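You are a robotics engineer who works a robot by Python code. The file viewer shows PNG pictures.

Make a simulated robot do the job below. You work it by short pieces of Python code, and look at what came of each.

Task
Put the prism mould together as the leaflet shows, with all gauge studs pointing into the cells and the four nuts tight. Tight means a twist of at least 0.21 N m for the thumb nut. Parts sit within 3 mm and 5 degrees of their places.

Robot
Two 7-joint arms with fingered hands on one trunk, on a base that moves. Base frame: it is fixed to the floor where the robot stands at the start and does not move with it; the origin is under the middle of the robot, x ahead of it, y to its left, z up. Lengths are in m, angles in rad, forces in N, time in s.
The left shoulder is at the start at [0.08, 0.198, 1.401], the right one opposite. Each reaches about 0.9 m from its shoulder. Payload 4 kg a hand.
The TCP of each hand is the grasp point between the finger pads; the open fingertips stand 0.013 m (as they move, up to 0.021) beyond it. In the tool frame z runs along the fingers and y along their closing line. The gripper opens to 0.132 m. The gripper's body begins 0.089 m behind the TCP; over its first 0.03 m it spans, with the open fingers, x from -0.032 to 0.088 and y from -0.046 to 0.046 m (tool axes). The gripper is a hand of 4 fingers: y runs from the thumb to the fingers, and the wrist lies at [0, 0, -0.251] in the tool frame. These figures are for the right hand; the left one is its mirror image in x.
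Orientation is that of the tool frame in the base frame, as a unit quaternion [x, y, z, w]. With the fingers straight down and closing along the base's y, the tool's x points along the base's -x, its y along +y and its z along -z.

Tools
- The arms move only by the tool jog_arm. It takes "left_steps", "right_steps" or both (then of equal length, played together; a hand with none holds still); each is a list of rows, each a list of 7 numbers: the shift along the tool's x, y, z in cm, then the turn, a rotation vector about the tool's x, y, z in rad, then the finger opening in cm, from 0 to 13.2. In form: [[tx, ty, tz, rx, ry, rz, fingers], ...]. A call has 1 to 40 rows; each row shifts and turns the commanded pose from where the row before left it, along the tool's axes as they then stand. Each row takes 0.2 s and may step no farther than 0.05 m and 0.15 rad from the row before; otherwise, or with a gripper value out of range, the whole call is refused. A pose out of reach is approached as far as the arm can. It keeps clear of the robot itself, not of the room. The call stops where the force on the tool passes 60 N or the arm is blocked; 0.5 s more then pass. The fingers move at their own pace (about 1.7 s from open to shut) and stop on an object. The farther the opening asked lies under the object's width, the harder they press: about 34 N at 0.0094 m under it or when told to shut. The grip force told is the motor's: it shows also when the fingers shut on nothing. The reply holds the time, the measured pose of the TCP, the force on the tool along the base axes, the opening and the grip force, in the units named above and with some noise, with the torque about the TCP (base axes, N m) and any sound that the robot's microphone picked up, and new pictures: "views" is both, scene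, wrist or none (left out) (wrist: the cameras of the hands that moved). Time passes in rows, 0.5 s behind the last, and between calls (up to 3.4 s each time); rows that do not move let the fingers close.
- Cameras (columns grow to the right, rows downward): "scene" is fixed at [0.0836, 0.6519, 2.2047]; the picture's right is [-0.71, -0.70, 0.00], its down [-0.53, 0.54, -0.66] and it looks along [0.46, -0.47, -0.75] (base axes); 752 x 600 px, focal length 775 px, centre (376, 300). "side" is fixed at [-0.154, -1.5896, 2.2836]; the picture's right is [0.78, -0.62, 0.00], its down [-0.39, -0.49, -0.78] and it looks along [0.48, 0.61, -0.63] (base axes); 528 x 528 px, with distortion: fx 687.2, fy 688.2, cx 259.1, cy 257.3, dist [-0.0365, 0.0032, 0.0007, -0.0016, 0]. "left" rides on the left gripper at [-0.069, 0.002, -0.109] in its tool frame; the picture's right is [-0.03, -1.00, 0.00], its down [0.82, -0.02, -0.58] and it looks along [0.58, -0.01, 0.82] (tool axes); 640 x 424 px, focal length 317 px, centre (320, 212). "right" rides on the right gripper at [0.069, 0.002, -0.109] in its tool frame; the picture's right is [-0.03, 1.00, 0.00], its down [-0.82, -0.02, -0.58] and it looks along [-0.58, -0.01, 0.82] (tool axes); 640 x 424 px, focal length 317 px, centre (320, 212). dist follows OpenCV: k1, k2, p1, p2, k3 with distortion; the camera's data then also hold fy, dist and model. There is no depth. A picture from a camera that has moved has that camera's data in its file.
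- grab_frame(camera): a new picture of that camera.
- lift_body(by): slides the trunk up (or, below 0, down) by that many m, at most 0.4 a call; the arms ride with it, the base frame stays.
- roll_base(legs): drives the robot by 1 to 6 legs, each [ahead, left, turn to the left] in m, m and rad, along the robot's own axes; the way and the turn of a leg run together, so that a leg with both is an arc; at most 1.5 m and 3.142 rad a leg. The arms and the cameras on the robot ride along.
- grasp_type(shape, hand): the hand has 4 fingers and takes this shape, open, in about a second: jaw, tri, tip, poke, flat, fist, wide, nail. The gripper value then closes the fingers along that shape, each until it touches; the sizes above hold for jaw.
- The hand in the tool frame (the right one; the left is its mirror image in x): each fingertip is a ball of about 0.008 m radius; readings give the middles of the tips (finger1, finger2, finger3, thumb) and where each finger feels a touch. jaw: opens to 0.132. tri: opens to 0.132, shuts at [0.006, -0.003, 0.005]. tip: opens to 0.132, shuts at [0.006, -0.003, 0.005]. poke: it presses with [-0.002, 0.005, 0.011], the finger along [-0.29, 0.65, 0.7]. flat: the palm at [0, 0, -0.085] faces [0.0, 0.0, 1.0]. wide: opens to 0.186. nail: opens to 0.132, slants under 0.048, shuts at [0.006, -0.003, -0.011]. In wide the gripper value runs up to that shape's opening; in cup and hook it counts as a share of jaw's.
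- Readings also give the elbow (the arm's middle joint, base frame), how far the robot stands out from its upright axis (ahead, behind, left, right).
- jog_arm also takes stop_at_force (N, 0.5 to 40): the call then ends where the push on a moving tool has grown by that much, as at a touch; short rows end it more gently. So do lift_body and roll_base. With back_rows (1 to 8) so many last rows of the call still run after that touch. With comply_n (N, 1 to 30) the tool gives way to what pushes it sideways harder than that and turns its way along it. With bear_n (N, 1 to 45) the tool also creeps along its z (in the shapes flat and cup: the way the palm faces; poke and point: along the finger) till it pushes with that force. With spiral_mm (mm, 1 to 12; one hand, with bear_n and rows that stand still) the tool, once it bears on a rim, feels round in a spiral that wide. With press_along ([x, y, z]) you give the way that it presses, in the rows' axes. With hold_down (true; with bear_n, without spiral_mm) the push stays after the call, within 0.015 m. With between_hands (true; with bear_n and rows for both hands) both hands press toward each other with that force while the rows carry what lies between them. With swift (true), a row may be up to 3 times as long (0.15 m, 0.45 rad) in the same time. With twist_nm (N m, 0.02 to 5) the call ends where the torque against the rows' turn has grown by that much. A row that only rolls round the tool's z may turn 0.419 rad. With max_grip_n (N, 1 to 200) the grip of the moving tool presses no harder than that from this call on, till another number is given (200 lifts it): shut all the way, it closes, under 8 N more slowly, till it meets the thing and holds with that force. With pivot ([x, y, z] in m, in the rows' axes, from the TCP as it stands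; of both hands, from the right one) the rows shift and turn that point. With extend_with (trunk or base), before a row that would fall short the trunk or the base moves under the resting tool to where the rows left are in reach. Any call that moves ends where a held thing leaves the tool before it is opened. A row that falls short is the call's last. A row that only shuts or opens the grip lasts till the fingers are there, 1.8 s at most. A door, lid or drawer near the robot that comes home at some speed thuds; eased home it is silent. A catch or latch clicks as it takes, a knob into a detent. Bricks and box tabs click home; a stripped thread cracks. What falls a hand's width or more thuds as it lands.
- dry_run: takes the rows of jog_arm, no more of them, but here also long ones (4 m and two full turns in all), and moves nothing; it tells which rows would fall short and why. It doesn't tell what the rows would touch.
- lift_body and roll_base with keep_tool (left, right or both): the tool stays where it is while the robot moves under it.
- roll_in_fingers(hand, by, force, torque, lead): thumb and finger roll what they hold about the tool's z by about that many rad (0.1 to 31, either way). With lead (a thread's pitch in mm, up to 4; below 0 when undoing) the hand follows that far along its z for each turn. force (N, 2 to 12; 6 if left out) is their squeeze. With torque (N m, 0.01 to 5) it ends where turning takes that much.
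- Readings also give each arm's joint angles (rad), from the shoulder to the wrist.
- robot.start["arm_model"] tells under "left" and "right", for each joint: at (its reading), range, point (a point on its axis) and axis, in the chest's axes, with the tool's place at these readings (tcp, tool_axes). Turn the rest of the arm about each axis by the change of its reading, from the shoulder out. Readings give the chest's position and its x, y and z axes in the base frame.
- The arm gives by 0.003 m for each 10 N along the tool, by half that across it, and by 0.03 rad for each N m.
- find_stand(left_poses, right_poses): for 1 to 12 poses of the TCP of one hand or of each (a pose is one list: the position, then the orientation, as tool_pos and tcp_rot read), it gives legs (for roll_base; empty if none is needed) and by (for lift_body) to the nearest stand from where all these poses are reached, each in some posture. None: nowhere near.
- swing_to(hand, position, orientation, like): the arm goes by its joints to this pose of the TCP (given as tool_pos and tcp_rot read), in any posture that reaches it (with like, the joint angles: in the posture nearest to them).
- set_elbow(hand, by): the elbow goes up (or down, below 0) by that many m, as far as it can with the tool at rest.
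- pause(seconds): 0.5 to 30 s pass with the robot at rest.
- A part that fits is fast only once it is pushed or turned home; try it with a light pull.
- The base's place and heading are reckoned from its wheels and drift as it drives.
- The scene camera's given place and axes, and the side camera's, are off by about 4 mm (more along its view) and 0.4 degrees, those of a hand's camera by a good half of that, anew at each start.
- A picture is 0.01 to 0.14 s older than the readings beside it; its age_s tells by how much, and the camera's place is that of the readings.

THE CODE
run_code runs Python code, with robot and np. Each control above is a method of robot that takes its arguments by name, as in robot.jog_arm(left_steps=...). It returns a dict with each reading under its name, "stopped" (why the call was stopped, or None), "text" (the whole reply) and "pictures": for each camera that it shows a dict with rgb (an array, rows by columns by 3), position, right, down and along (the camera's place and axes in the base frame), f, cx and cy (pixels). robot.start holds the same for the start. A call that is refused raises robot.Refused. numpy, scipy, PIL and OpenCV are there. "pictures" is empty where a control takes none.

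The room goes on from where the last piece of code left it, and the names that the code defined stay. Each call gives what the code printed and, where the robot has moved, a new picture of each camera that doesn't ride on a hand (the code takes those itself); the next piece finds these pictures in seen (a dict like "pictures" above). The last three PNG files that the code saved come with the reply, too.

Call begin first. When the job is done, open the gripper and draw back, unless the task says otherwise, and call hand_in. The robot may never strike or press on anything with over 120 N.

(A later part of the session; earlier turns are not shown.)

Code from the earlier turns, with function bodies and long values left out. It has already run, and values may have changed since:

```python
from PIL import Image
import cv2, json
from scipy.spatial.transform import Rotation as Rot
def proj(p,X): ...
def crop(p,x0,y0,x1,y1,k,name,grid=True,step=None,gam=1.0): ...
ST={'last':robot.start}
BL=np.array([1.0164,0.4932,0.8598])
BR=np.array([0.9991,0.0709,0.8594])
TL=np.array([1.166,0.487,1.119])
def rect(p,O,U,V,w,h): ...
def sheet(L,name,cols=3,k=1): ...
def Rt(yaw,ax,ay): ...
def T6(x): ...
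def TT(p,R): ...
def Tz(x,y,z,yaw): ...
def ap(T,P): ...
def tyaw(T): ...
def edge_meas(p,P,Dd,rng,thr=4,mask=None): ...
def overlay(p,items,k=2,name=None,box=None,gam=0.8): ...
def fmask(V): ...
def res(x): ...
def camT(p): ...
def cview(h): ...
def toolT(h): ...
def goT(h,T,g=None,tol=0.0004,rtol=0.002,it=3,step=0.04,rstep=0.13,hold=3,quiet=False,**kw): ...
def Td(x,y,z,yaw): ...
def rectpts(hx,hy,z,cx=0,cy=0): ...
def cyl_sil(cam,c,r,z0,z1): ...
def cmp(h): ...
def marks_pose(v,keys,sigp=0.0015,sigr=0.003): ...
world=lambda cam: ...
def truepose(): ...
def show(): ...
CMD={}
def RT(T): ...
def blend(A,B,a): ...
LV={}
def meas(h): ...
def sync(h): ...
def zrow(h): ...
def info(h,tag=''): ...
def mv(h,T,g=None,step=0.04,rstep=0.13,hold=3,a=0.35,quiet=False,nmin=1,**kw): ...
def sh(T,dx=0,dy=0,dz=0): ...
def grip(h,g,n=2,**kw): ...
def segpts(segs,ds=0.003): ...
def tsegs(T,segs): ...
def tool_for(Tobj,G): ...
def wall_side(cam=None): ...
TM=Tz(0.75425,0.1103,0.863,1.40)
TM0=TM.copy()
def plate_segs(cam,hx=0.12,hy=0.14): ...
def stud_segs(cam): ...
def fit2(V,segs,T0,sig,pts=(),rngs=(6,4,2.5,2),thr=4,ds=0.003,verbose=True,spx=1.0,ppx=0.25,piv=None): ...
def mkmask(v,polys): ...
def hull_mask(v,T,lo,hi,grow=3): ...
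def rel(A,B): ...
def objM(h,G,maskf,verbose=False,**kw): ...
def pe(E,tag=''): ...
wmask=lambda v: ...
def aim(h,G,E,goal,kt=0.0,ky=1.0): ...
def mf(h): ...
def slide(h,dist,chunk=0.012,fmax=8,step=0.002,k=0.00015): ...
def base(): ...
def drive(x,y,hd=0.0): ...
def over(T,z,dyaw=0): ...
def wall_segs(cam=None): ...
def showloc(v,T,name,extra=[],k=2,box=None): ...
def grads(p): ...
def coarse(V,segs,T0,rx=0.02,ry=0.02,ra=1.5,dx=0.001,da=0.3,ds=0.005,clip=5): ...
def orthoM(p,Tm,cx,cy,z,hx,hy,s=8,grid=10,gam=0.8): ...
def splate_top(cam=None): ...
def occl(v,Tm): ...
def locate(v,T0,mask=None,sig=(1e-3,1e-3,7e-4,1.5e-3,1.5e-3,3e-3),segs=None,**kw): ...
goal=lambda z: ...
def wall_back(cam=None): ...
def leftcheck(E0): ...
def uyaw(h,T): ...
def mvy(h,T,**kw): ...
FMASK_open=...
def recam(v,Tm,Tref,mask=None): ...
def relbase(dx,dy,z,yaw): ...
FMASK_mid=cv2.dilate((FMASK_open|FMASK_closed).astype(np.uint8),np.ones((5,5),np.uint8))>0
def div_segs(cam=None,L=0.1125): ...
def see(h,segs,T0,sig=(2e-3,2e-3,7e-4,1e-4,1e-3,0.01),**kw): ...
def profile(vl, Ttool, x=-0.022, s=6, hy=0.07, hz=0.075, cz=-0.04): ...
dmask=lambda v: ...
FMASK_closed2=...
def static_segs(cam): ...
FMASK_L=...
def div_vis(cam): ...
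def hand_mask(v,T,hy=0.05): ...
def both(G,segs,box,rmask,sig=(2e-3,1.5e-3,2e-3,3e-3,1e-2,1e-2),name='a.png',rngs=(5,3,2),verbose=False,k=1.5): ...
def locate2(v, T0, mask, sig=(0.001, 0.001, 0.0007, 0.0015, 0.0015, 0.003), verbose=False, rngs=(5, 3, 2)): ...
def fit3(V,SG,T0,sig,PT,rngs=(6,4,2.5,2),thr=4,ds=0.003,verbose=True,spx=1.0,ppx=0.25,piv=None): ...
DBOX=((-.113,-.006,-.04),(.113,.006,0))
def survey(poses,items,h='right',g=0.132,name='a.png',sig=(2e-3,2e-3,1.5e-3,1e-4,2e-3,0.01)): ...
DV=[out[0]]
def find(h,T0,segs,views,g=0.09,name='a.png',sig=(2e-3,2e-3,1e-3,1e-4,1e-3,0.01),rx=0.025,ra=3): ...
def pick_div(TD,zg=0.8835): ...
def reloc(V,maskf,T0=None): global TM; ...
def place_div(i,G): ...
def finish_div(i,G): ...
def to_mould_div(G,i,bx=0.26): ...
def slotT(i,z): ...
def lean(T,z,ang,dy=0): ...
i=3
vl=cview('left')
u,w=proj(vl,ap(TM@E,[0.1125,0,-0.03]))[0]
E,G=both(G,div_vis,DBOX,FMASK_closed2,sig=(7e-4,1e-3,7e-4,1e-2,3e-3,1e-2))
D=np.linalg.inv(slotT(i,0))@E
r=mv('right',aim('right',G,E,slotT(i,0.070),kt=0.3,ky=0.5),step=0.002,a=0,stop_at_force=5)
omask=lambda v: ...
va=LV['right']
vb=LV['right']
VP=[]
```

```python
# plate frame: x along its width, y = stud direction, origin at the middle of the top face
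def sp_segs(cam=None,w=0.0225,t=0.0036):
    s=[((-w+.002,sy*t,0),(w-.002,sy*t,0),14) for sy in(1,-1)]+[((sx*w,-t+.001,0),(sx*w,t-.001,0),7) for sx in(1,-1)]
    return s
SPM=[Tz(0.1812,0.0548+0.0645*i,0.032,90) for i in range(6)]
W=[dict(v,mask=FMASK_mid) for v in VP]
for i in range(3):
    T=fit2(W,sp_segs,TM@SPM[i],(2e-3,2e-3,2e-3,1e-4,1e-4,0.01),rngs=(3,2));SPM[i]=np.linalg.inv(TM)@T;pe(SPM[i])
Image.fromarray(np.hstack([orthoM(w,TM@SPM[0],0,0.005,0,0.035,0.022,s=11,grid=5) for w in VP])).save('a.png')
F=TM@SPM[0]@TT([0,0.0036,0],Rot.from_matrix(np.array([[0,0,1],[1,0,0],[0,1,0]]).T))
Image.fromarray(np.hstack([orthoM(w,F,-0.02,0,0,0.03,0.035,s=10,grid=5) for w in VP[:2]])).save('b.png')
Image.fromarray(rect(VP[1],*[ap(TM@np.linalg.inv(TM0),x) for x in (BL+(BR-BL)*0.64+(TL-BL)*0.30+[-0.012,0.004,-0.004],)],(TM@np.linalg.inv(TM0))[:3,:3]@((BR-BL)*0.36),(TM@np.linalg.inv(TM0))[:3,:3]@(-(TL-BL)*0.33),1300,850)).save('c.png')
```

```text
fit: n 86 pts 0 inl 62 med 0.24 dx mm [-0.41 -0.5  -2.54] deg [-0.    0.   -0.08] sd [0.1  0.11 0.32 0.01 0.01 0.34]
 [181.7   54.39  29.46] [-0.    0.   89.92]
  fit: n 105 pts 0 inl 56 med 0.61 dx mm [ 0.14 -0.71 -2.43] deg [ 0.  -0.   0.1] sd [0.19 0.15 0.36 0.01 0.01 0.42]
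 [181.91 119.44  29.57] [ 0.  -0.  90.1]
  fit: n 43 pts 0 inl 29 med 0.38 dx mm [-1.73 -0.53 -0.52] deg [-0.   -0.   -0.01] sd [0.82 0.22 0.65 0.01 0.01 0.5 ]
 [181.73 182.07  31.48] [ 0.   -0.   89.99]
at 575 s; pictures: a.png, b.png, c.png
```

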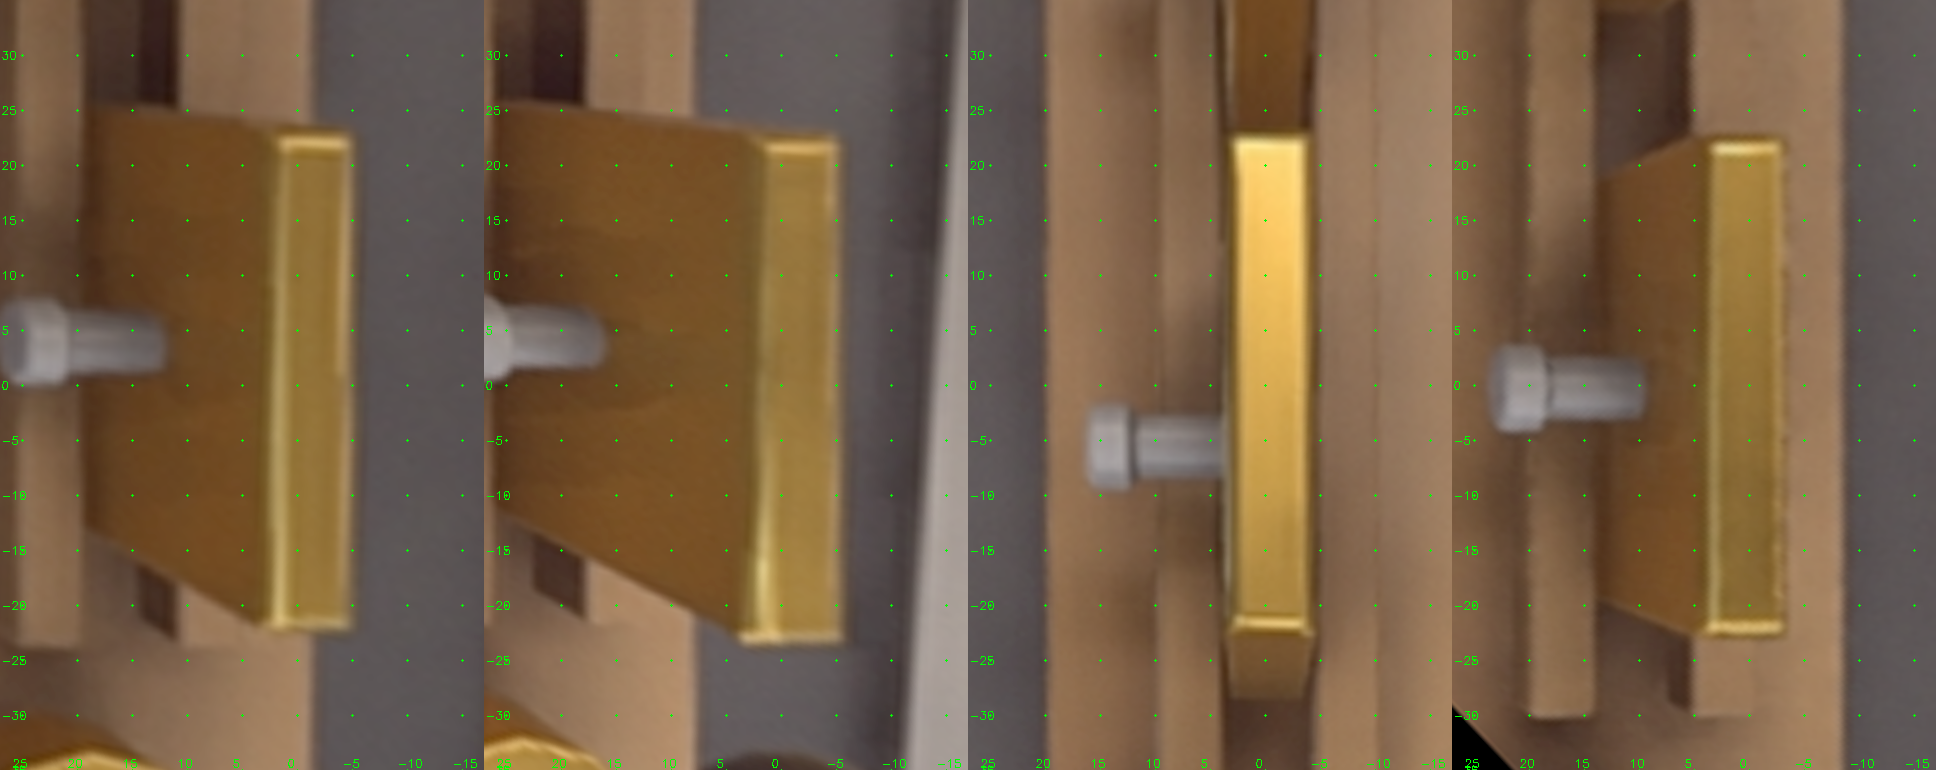

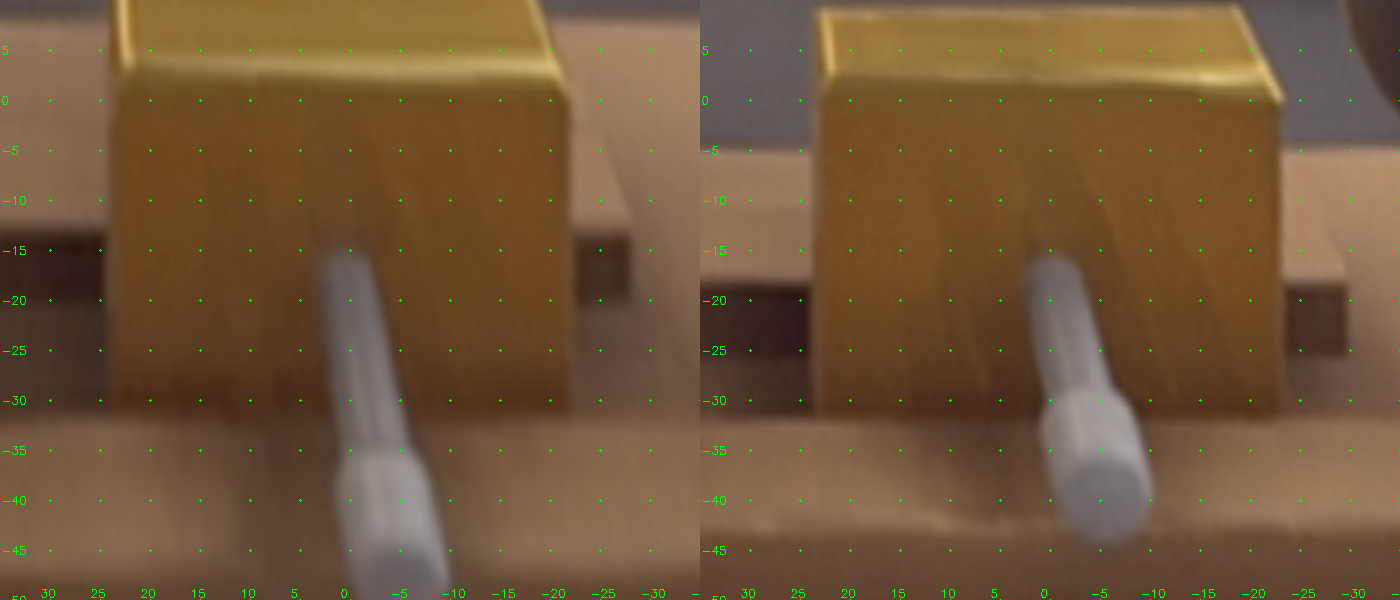

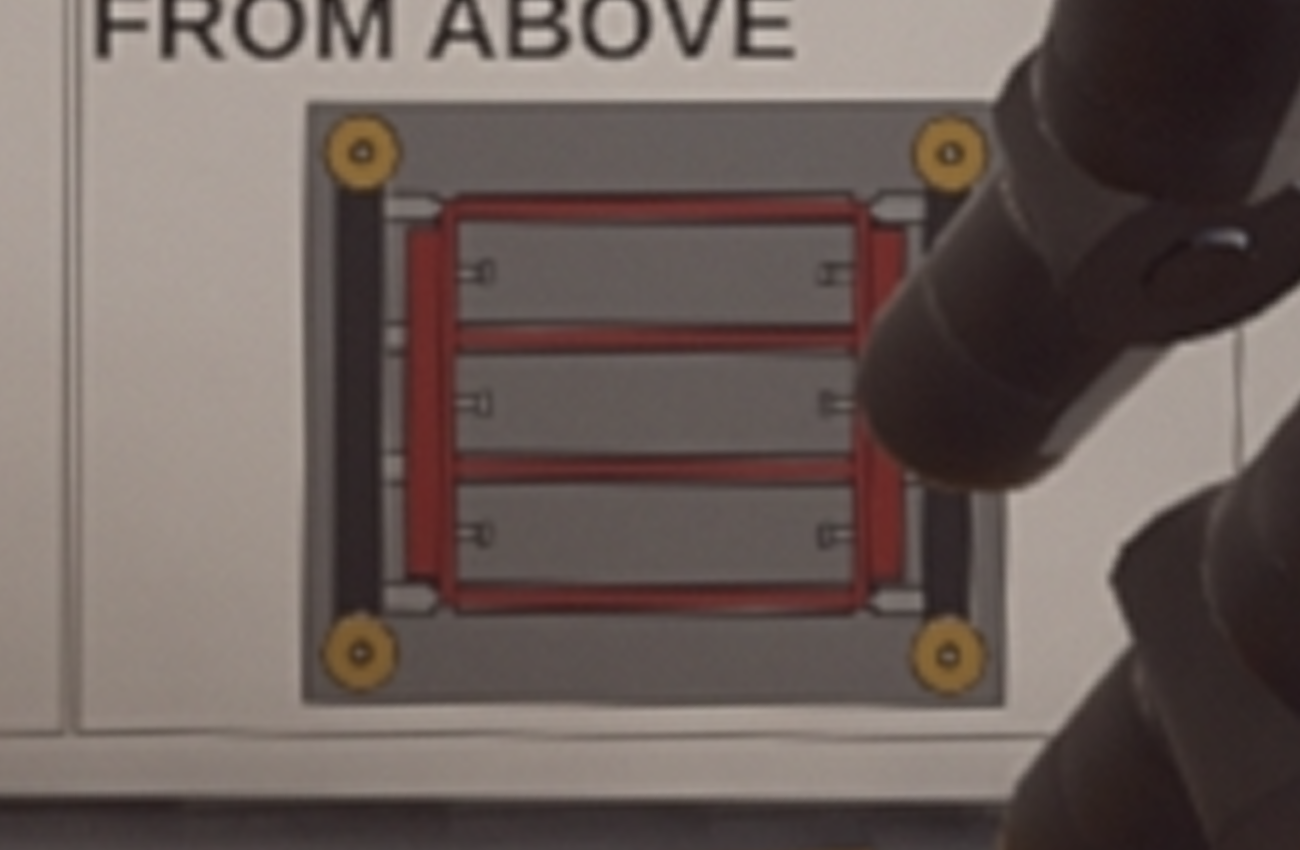

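```python
def sp_segs(cam=None,w=0.0225,t=0.0038):
    s=[((-w+.002,sy*t,-.0004),(w-.002,sy*t,-.0004),14) for sy in(1,-1) if cam is None or cam[1]*sy<0.02]
    for sx in(1,-1):
        if cam is None or cam[0]*sx<w+0.003: s.append(((sx*w,-t+.001,-.0004),(sx*w,t-.001,-.0004),7))
        else: s.append(((sx*(w-.0006),-t+.001,0),(sx*(w-.0006),t-.001,0),3))
    return s
def sp_full(cam,w=0.0225,t=0.004,H=0.0395):
    s=sp_segs(cam)
    for sx in(1,-1):
        if cam[0]*sx>w:
            s.append(((sx*w,-t+.001,-H),(sx*w,t-.001,-H),7))
            if abs(cam[1])<0.02: s+=[((sx*w,sy*t,-.003),(sx*w,sy*t,-H+.002),10) for sy in(1,-1)]
    for sy in(1,-1):
        if cam[1]*sy>0.02:
            s.append(((-w+.002,sy*t,-H),(w-.002,sy*t,-H),14))
            for sx in(1,-1): s.append(((sx*w,sy*t*(-1 if cam[0]*sx>w else 1),-.016),(sx*w,sy*t*(-1 if cam[0]*sx>w else 1),-H+.002),12))
    return s
def tipmid(h):
    F=np.array(ST['last'][h+'_fingertips']);return F
SPM=[Tz(0.1817,0.0545+0.0648*i,0.031,90) for i in range(6)]
def pick_sp(h,i,yaw=90):
    T=TM@SPM[i];dy=yaw-90
    sg=(1.5e-3,1.5e-3,3e-4,1e-4,1e-4,0.01)
    mvy(h,over(T,T[2,3]+0.06,dy),g=0.028,quiet=True);T,E=see(h,sp_segs,T,sig=sg,rngs=(6,4,2))
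    r=mv(h,over(T,T[2,3]+0.022,dy),step=0.01,quiet=True,stop_at_force=4);assert not r['stopped'];T,E=see(h,sp_segs,T,sig=sg,rngs=(5,3,2))
    overlay(LV[h],[(T,sp_segs)],k=3,box=(200,60,440,320),name='b.png')
    assert np.abs(E[:2,3]).max()<0.004
    r=mv(h,over(T,T[2,3]-0.0025,dy),step=0.005,stop_at_force=4);assert not r['stopped'];T,E=see(h,sp_segs,T,sig=sg,rngs=(5,3,2))
    assert abs(E[0,3])<0.0025
    grip(h,0.013,n=1);grip(h,0.0,n=3);T,G=see(h,sp_segs,T,sig=(1e-3,1.5e-3,3e-4,1e-4,1e-4,0.02),rngs=(5,3,2))
    r=mv(h,sh(CMD[h],dz=0.016),step=0.004,hold=3,stop_at_force=6);assert not r['stopped']
    mv(h,sh(CMD[h],dz=0.075),step=0.02,hold=4);print(mf(h),ST['last'][h+'_fingertips'])
    T,G=see(h,sp_full,LV[h]['T']@G,sig=(1e-3,1e-3,7e-4,0.01,0.01,0.02),rngs=(4,3,2));print(G)
    overlay(LV[h],[(T,sp_full)],k=5,box=(240,60,400,300),name='a.png')
    return G
G=pick_sp('right',0)
```

```text
in tool [-0.1   0.   59.01] yaw -0.23
  in tool [-0.32 -0.73 22.66] yaw -0.07
 right p [924.5 198.3 892.9] yaw 93.82 tilt [-2. -2.] F [0.7, 0.9, -1.0] T [0.03, -0.01, -0.03] gap 28.2 gf 0 
  in tool [-0.56 -0.31 -0.94] yaw 0.17
grip right p [924.5 198.3 892.9] yaw 93.81 tilt [-2. -2.] F [-0.6, 0.5, -0.1] T [0.02, -0.01, 0.0] gap 12.9 gf 0 
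grip right p [924.5 198.3 892.5] yaw 93.82 tilt [-2. -2.] F [0.0, -1.0, 0.1] T [0.0, 0.01, -0.01] gap 5.1 gf 34 
  in tool [-1.61 -0.43 -1.38] yaw 0.39
 right p [925.4 198.  906.7] yaw 93.81 tilt [-1. -2.] F [0.4, -0.2, 0.1] T [0.01, 0.03, -0.02] gap 5.0 gf 34 
 right p [924.5 197.9 982.5] yaw 93.83 tilt [-0. -1.] F [-0.3, -0.2, -0.9] T [0.03, 0.01, 0.01] gap 5.0 gf 34 
[ 0.05 -0.01 -1.02] [[0.0185, 0.0087, 0.0042], [-0.0181, 0.0092, 0.0045], [-0.0179, -0.0081, 0.0041], [0.018, -0.0082, 0.0044]]
  in tool [-1.48 -0.39 -1.58] yaw -0.21
[[-1.     -0.0037 -0.0058 -0.0015]
 [-0.0037  1.     -0.0054 -0.0004]
 [ 0.0059 -0.0054 -1.     -0.0016]
 [ 0.      0.      0.      1.    ]]
at 587 s; pictures: scene, side, b.png, a.png
```

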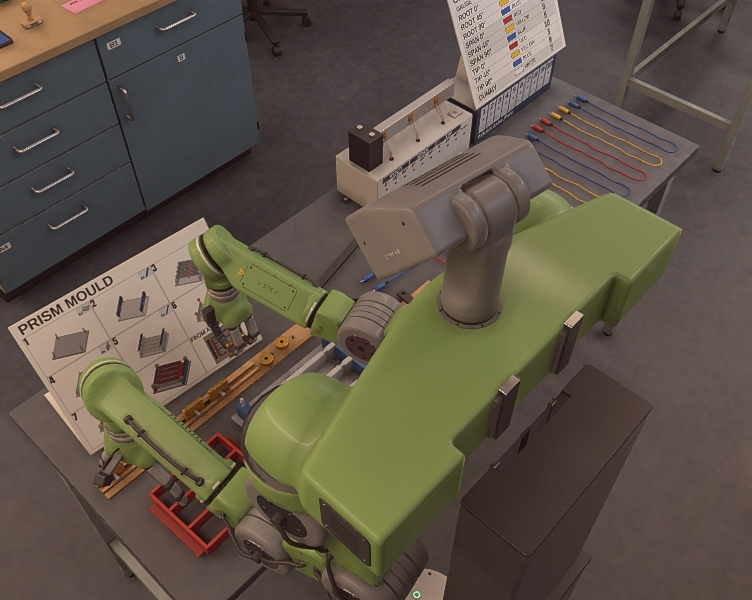

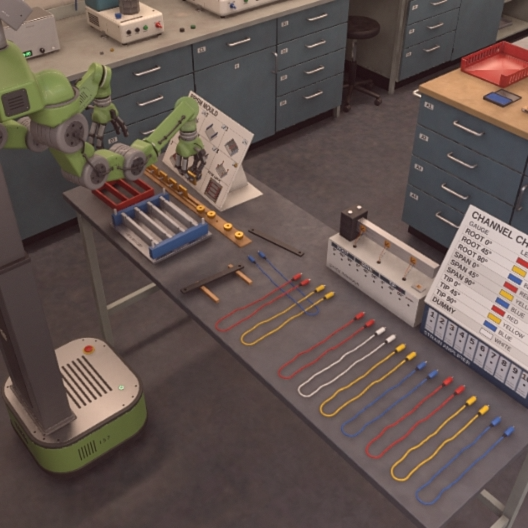

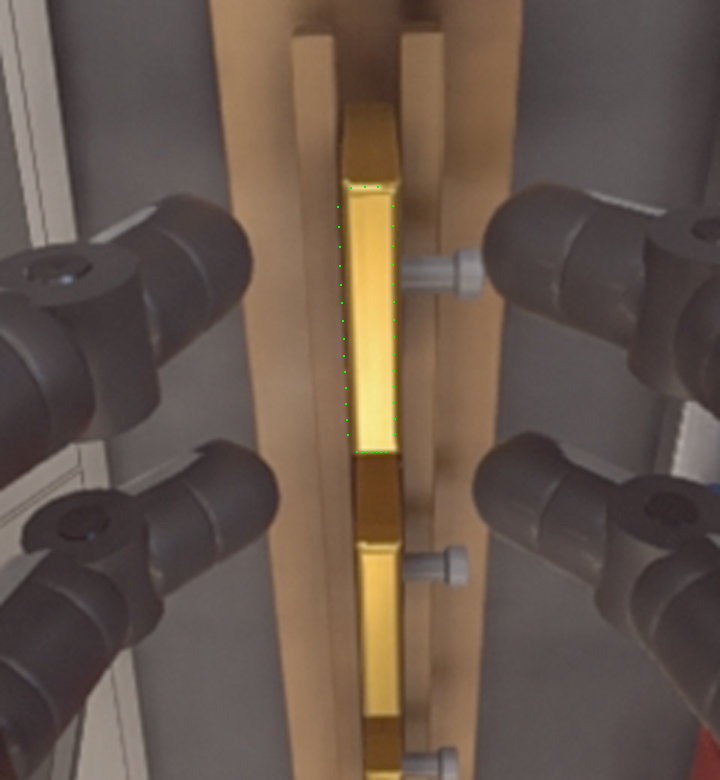

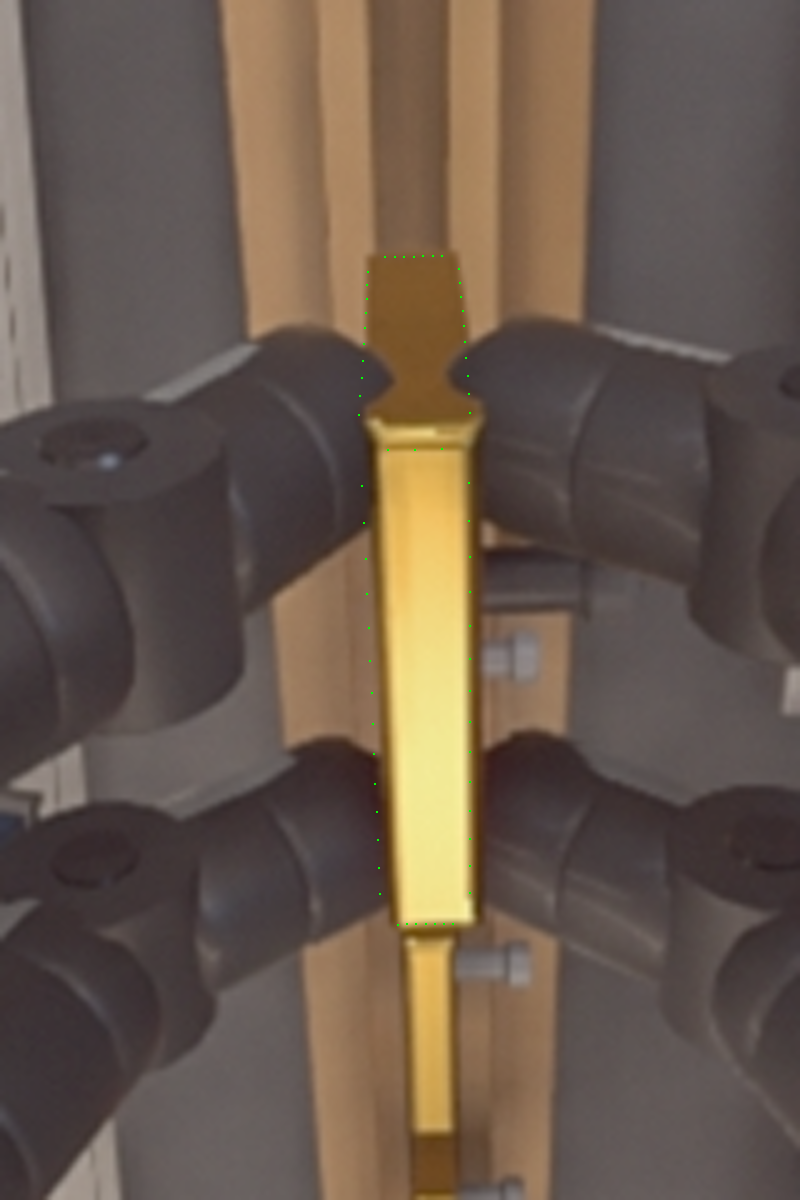

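```python
def sp_segs(cam=None,w=0.0225,t=0.0031):
    s=[((-w+.002,sy*t,0),(w-.002,sy*t,0),10) for sy in(1,-1) if cam is None or abs(cam[1])<0.02]
    for sx in(1,-1):
        if cam is None or cam[0]*sx<w+0.003: s.append(((sx*(w-.0003),-t+.001,-.0002),(sx*(w-.0003),t-.001,-.0002),7))
    return s
def cellT(c,side,z):
    # side -1: right end (stud to +y), +1: left end (stud to -y)
    P=[]
    for D in (DV[c],DV[c+1]):
        a=ap(D,[0.0842,0,0]);b=ap(D,[-0.0842,0,0]);P.append(a if a[1]*side>0 else b)
    m=(P[0]+P[1])/2;d=P[0]-P[1];ya=np.degrees(np.arctan2(d[1],d[0]))
    return Tz(m[0],m[1],z,ya+(0 if side<0 else 180))
for c in range(3):
    for s in(-1,1): T=cellT(c,s,0);print(c,s,T[:2,3]*1000,tyaw(T))
T,G=see('right',sp_full,LV['right']['T']@G,sig=(1e-3,1e-3,7e-4,0.01,0.01,0.02),rngs=(5,4));print(G)
SBOX=((-.0225,-.004,-.04),(.0225,.018,0))
mv('right',tool_for(TM@cellT(1,-1,0.125),G),step=0.03,rstep=0.1,quiet=True)
r=mv('right',tool_for(TM@cellT(1,-1,0.086),G),step=0.008,stop_at_force=3,hold=4)
mv('left',TM@TT([0.0,0.09,0.10],Rt(90,-12,0)),hold=5)
vr=cview('right');vl=cview('left')
overlay(vr,[(TM,static_segs),(vr['T']@G,sp_full)],k=4,box=(180,30,480,330),name='a.png')
overlay(vl,[(TM,static_segs),(vr['T']@G,sp_full)],k=5,box=(190,160,450,360),name='b.png')
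```

```text
0 -1 [ 52.1312 -84.6438] -0.7125896136571772
0 1 [52.6311 83.7554] 179.28961776062653
1 -1 [  0.2274 -84.3889] 0.1394465921777041
1 1 [ 0.5617 84.0107] -179.86119809687173
2 -1 [-52.2882 -83.9948] -0.9997883470609628
2 1 [-51.9075  84.4047] 178.9966105761267
  in tool [-1.4   0.27 -1.78] yaw 0.22
[[-1.      0.0039 -0.0074 -0.0014]
 [ 0.0039  1.      0.0049  0.0003]
 [ 0.0074  0.0048 -1.     -0.0018]
 [ 0.      0.      0.      1.    ]]
 right p [750.1  47.  946.7] yaw 3.39 tilt [10.  5.] F [-0.3, -0.3, -1.8] T [-0.01, 0.0, 0.0] gap 5.0 gf 34 
 left p [739.2 217.2 962.5] yaw 93.72 tilt [  14. -207.] F [-1.1, 0.6, -0.1] T [-0.02, -0.01, 0.01] gap 131.7 gf 0
at 596 s; pictures: scene, side, a.png, b.png
```

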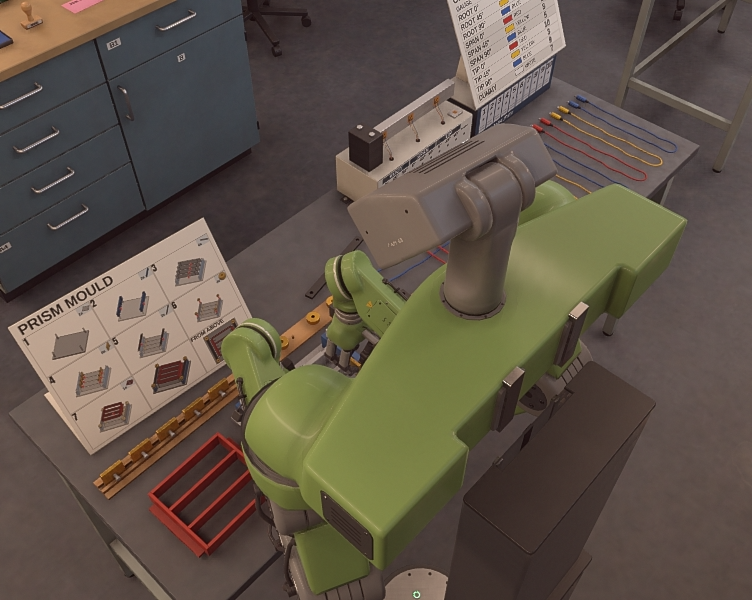

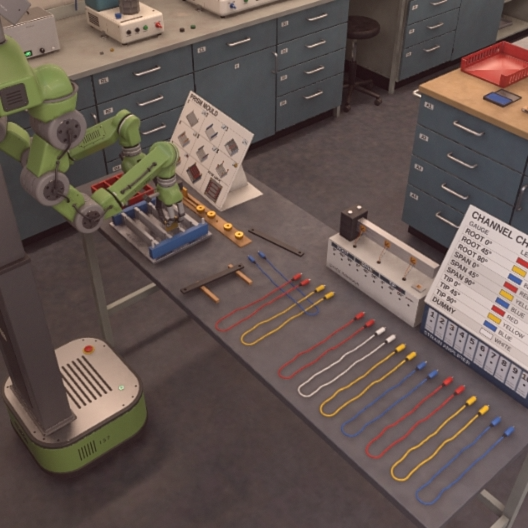

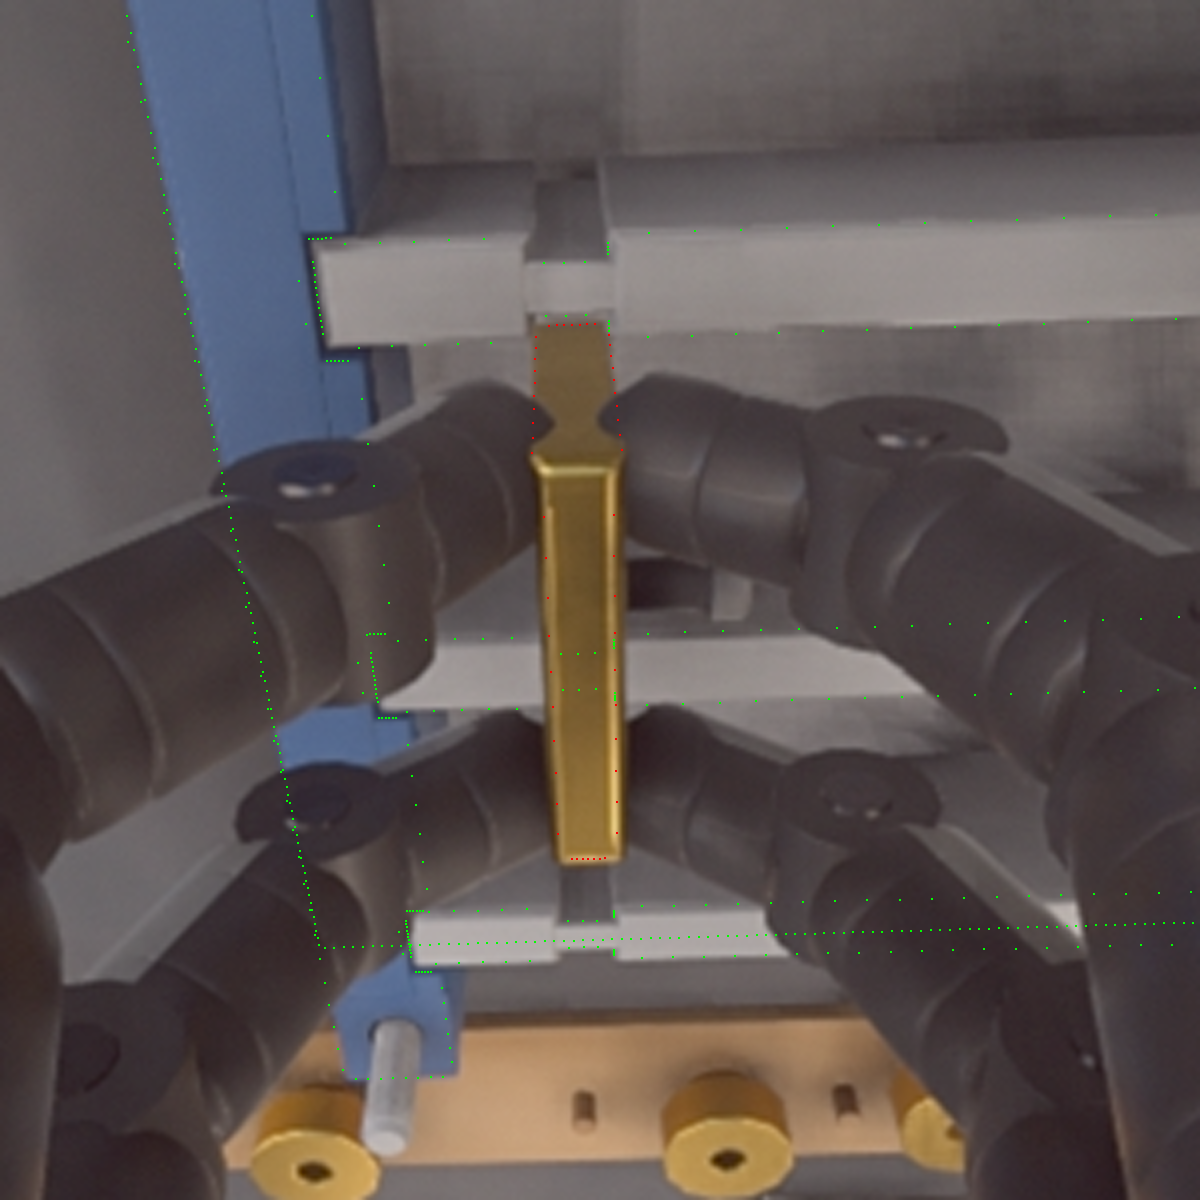

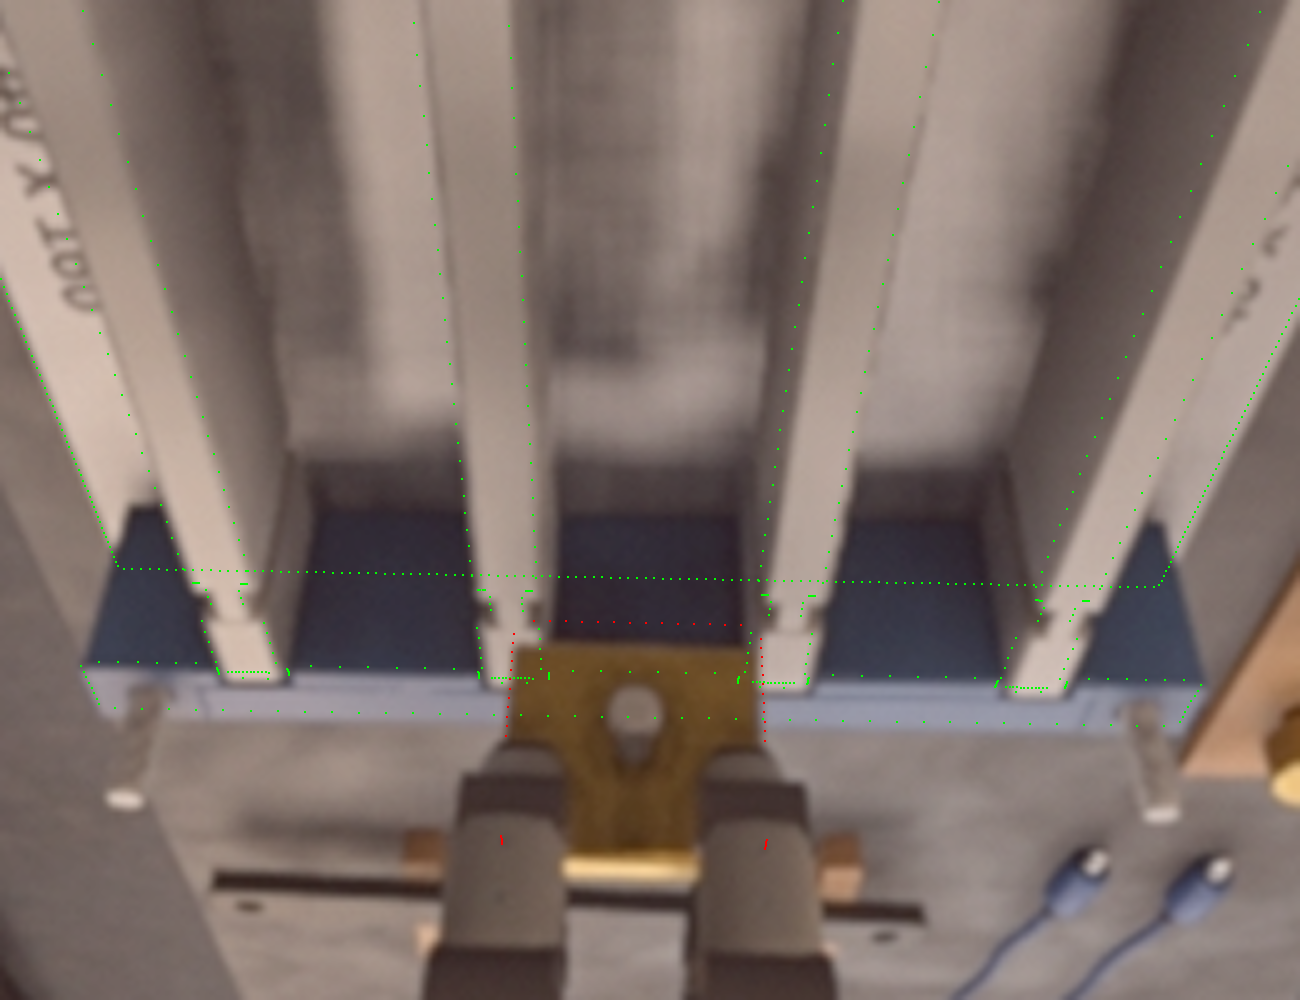

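```python
def finger_mask(v,T,gap,r=0.0105,body=True):
    m=np.zeros((424,640),np.uint8)
    for sx in(1,-1):
        for sy in(1,-1):
            P=np.array([[sx*.018,sy*(gap/2+.0065),.0045],[sx*.018,sy*(gap/2+.024),-.009],[sx*.018,sy*(.038+gap*.37),-.041],[sx*.018,sy*.029,-.09]])
            Q=ap(T,np.vstack([np.linspace(P[i],P[i+1],10) for i in range(3)]));d=(Q-v['position'])@v['along']
            for q,dd in zip(Q,d):
                if dd>0.02:
                    u,w=proj(v,q)[0];cv2.circle(m,(int(u),int(w)),int(v['f']*r/dd+1),1,-1)
    m=m>0
    if body: m|=hull_mask(v,T,(-.04,-.05,-.3),(.04,.05,-.088),grow=2)
    return m
FM={'right':FMASK_open,'left':FMASK_L}
def both2(h,G,segs,box,sig=(2e-3,1.5e-3,2e-3,1e-2,1e-2,1e-2),name='a.png',rngs=(7,5,4),verbose=False,ctr=None,k=4,half=(110,120)):
    o='left' if h=='right' else 'right'
    vh=cview(h);vo=cview(o);O=vh['T']@G;gap=ST['last'][h+'_finger_gap']
    fh=finger_mask(vh,vh['T'],gap,body=False);fo=FM[o]|finger_mask(vo,vh['T'],gap)
    if h=='left': fh[378:]=True
    Th=locate2(vh,TM,fh|hull_mask(vh,O,*box,grow=2),sig=(1.5e-3,1.5e-3,1e-3,2e-3,2e-3,4e-3),verbose=verbose);To=locate2(vo,TM,fo|hull_mask(vo,O,*box,grow=5),sig=(1.5e-3,1.5e-3,1e-3,2e-3,2e-3,4e-3),verbose=verbose)
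    wh=recam(vh,Th,TM,None);wo=recam(vo,To,TM,fo)
    Ttool=TM@np.linalg.inv(Th)@vh['T']
    O=fit2([wh,wo],segs,Ttool@G,sig,rngs=rngs,verbose=verbose)
    if name:
        ims=[]
        for w in(wh,wo):
            u,v_=proj(w,ap(O,ctr if ctr is not None else [0,0,-0.02]))[0];u=int(np.clip(u,half[0],640-half[0]));v_=int(np.clip(v_,half[1],424-half[1]))
            ims.append(overlay(w,[(TM,static_segs),(O,segs)],k=k,box=(u-half[0],v_-half[1],u+half[0],v_+half[1])))
        Image.fromarray(np.hstack(ims)).save(name)
    LV['both']=(wh,wo)
    return np.linalg.inv(TM)@O,np.linalg.inv(Ttool)@O
def sperr(E,goal):
    D=np.linalg.inv(goal)@E;b=ap(D,[0,0,-0.0395]);print('  bottom mm',(b*1000).round(2),'rot deg',np.degrees(RT(D).as_rotvec()).round(2));return b,D
E,G=both2('right',G,sp_full,SBOX,verbose=True);sperr(E,cellT(1,-1,0));print(G)
```

```text
fit: n 285 pts 2 inl 180 med 0.47 dx mm [-0.41  0.68  0.45] deg [ 0.02 -0.04  0.02] sd [0.15 0.24 0.28 0.06 0.06 0.04]
  fit: n 825 pts 0 inl 557 med 0.36 dx mm [ 1.58 -0.11  1.1 ] deg [-0.09  0.02 -0.06] sd [0.18 0.1  0.16 0.04 0.04 0.03]
  fit: n 79 pts 0 inl 70 med 0.25 dx mm [-1.88  0.04  2.9 ] deg [-0.36  0.07 -0.01] sd [0.3  0.09 0.23 0.32 0.49 0.29]
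  bottom mm [-3.29 -0.22 48.9 ] rot deg [-0.42 -0.02 -0.29]
[[-1.      0.0038 -0.0085  0.0005]
 [ 0.0037  0.9999  0.0112  0.0003]
 [ 0.0085  0.0112 -0.9999 -0.0047]
 [ 0.      0.      0.      1.    ]]
at 596 s; pictures: a.png
```

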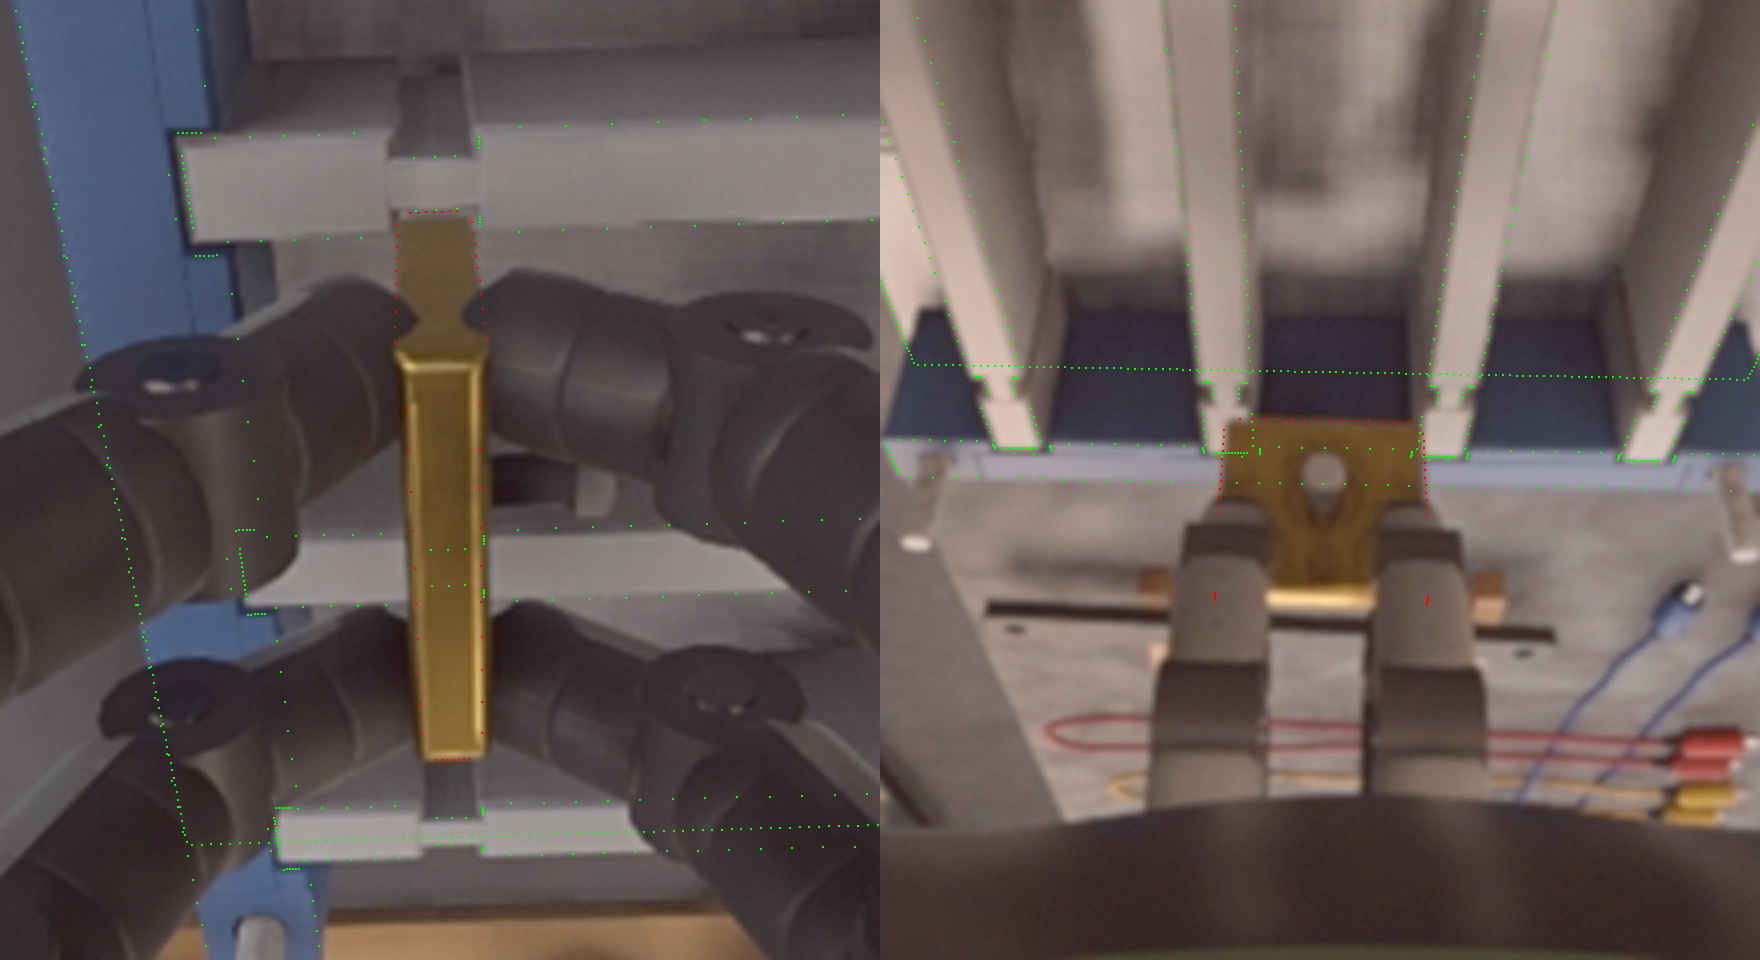

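```python
def sp_full(cam,w=0.0222,t=0.004,H=0.039):
    s=sp_segs(cam,w=w)
    for sx in(1,-1):
        if cam[0]*sx>w and abs(cam[1])<0.03:
            s.append(((sx*w,-t+.001,-H),(sx*w,t-.001,-H),7))
            s+=[((sx*w,sy*t,-.018),(sx*w,sy*t,-H+.002),8) for sy in(1,-1)]
    for sy in(1,-1):
        if cam[1]*sy>0.03:
            s.append(((-w+.002,sy*t,-H),(w-.002,sy*t,-H),14))
            for sx in(1,-1): s.append(((sx*w,sy*t*(-1 if cam[0]*sx>w else 1),-.016),(sx*w,sy*t*(-1 if cam[0]*sx>w else 1),-H+.002),14))
    return s
def aim_sp(h,G,E,goal,kt=0.0,ky=0.7):
    B=Tz(0,0,-0.039,0);return aim(h,G@B,E@B,goal@B,kt,ky)
E,G=both2('right',G,sp_full,SBOX);sperr(E,cellT(1,-1,0))
r=mv('right',aim_sp('right',G,E,cellT(1,-1,0.0835)),step=0.003,a=0,stop_at_force=3,hold=4)
E,G=both2('right',G,sp_full,SBOX,sig=(1e-3,1e-3,1e-3,5e-3,5e-3,1e-2),rngs=(4,3),k=7,half=(65,75));sperr(E,cellT(1,-1,0));print(G)
```

```text
bottom mm [-3.16 -0.12 48.82] rot deg [-0.29  0.15 -0.2 ]
 right p [752.9  47.9 942.8] yaw 3.80 tilt [6. 6.] F [0.5, 0.8, -1.6] T [-0.02, 0.0, 0.04] gap 5.0 gf 34 
  bottom mm [ 0.43  1.05 44.18] rot deg [-0.19  0.32  0.17]
[[-0.9999  0.0056 -0.0112  0.    ]
 [ 0.0055  1.      0.0076  0.0004]
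 [ 0.0113  0.0076 -0.9999 -0.0045]
 [ 0.      0.      0.      1.    ]]
at 598 s; pictures: scene, side, a.png
```

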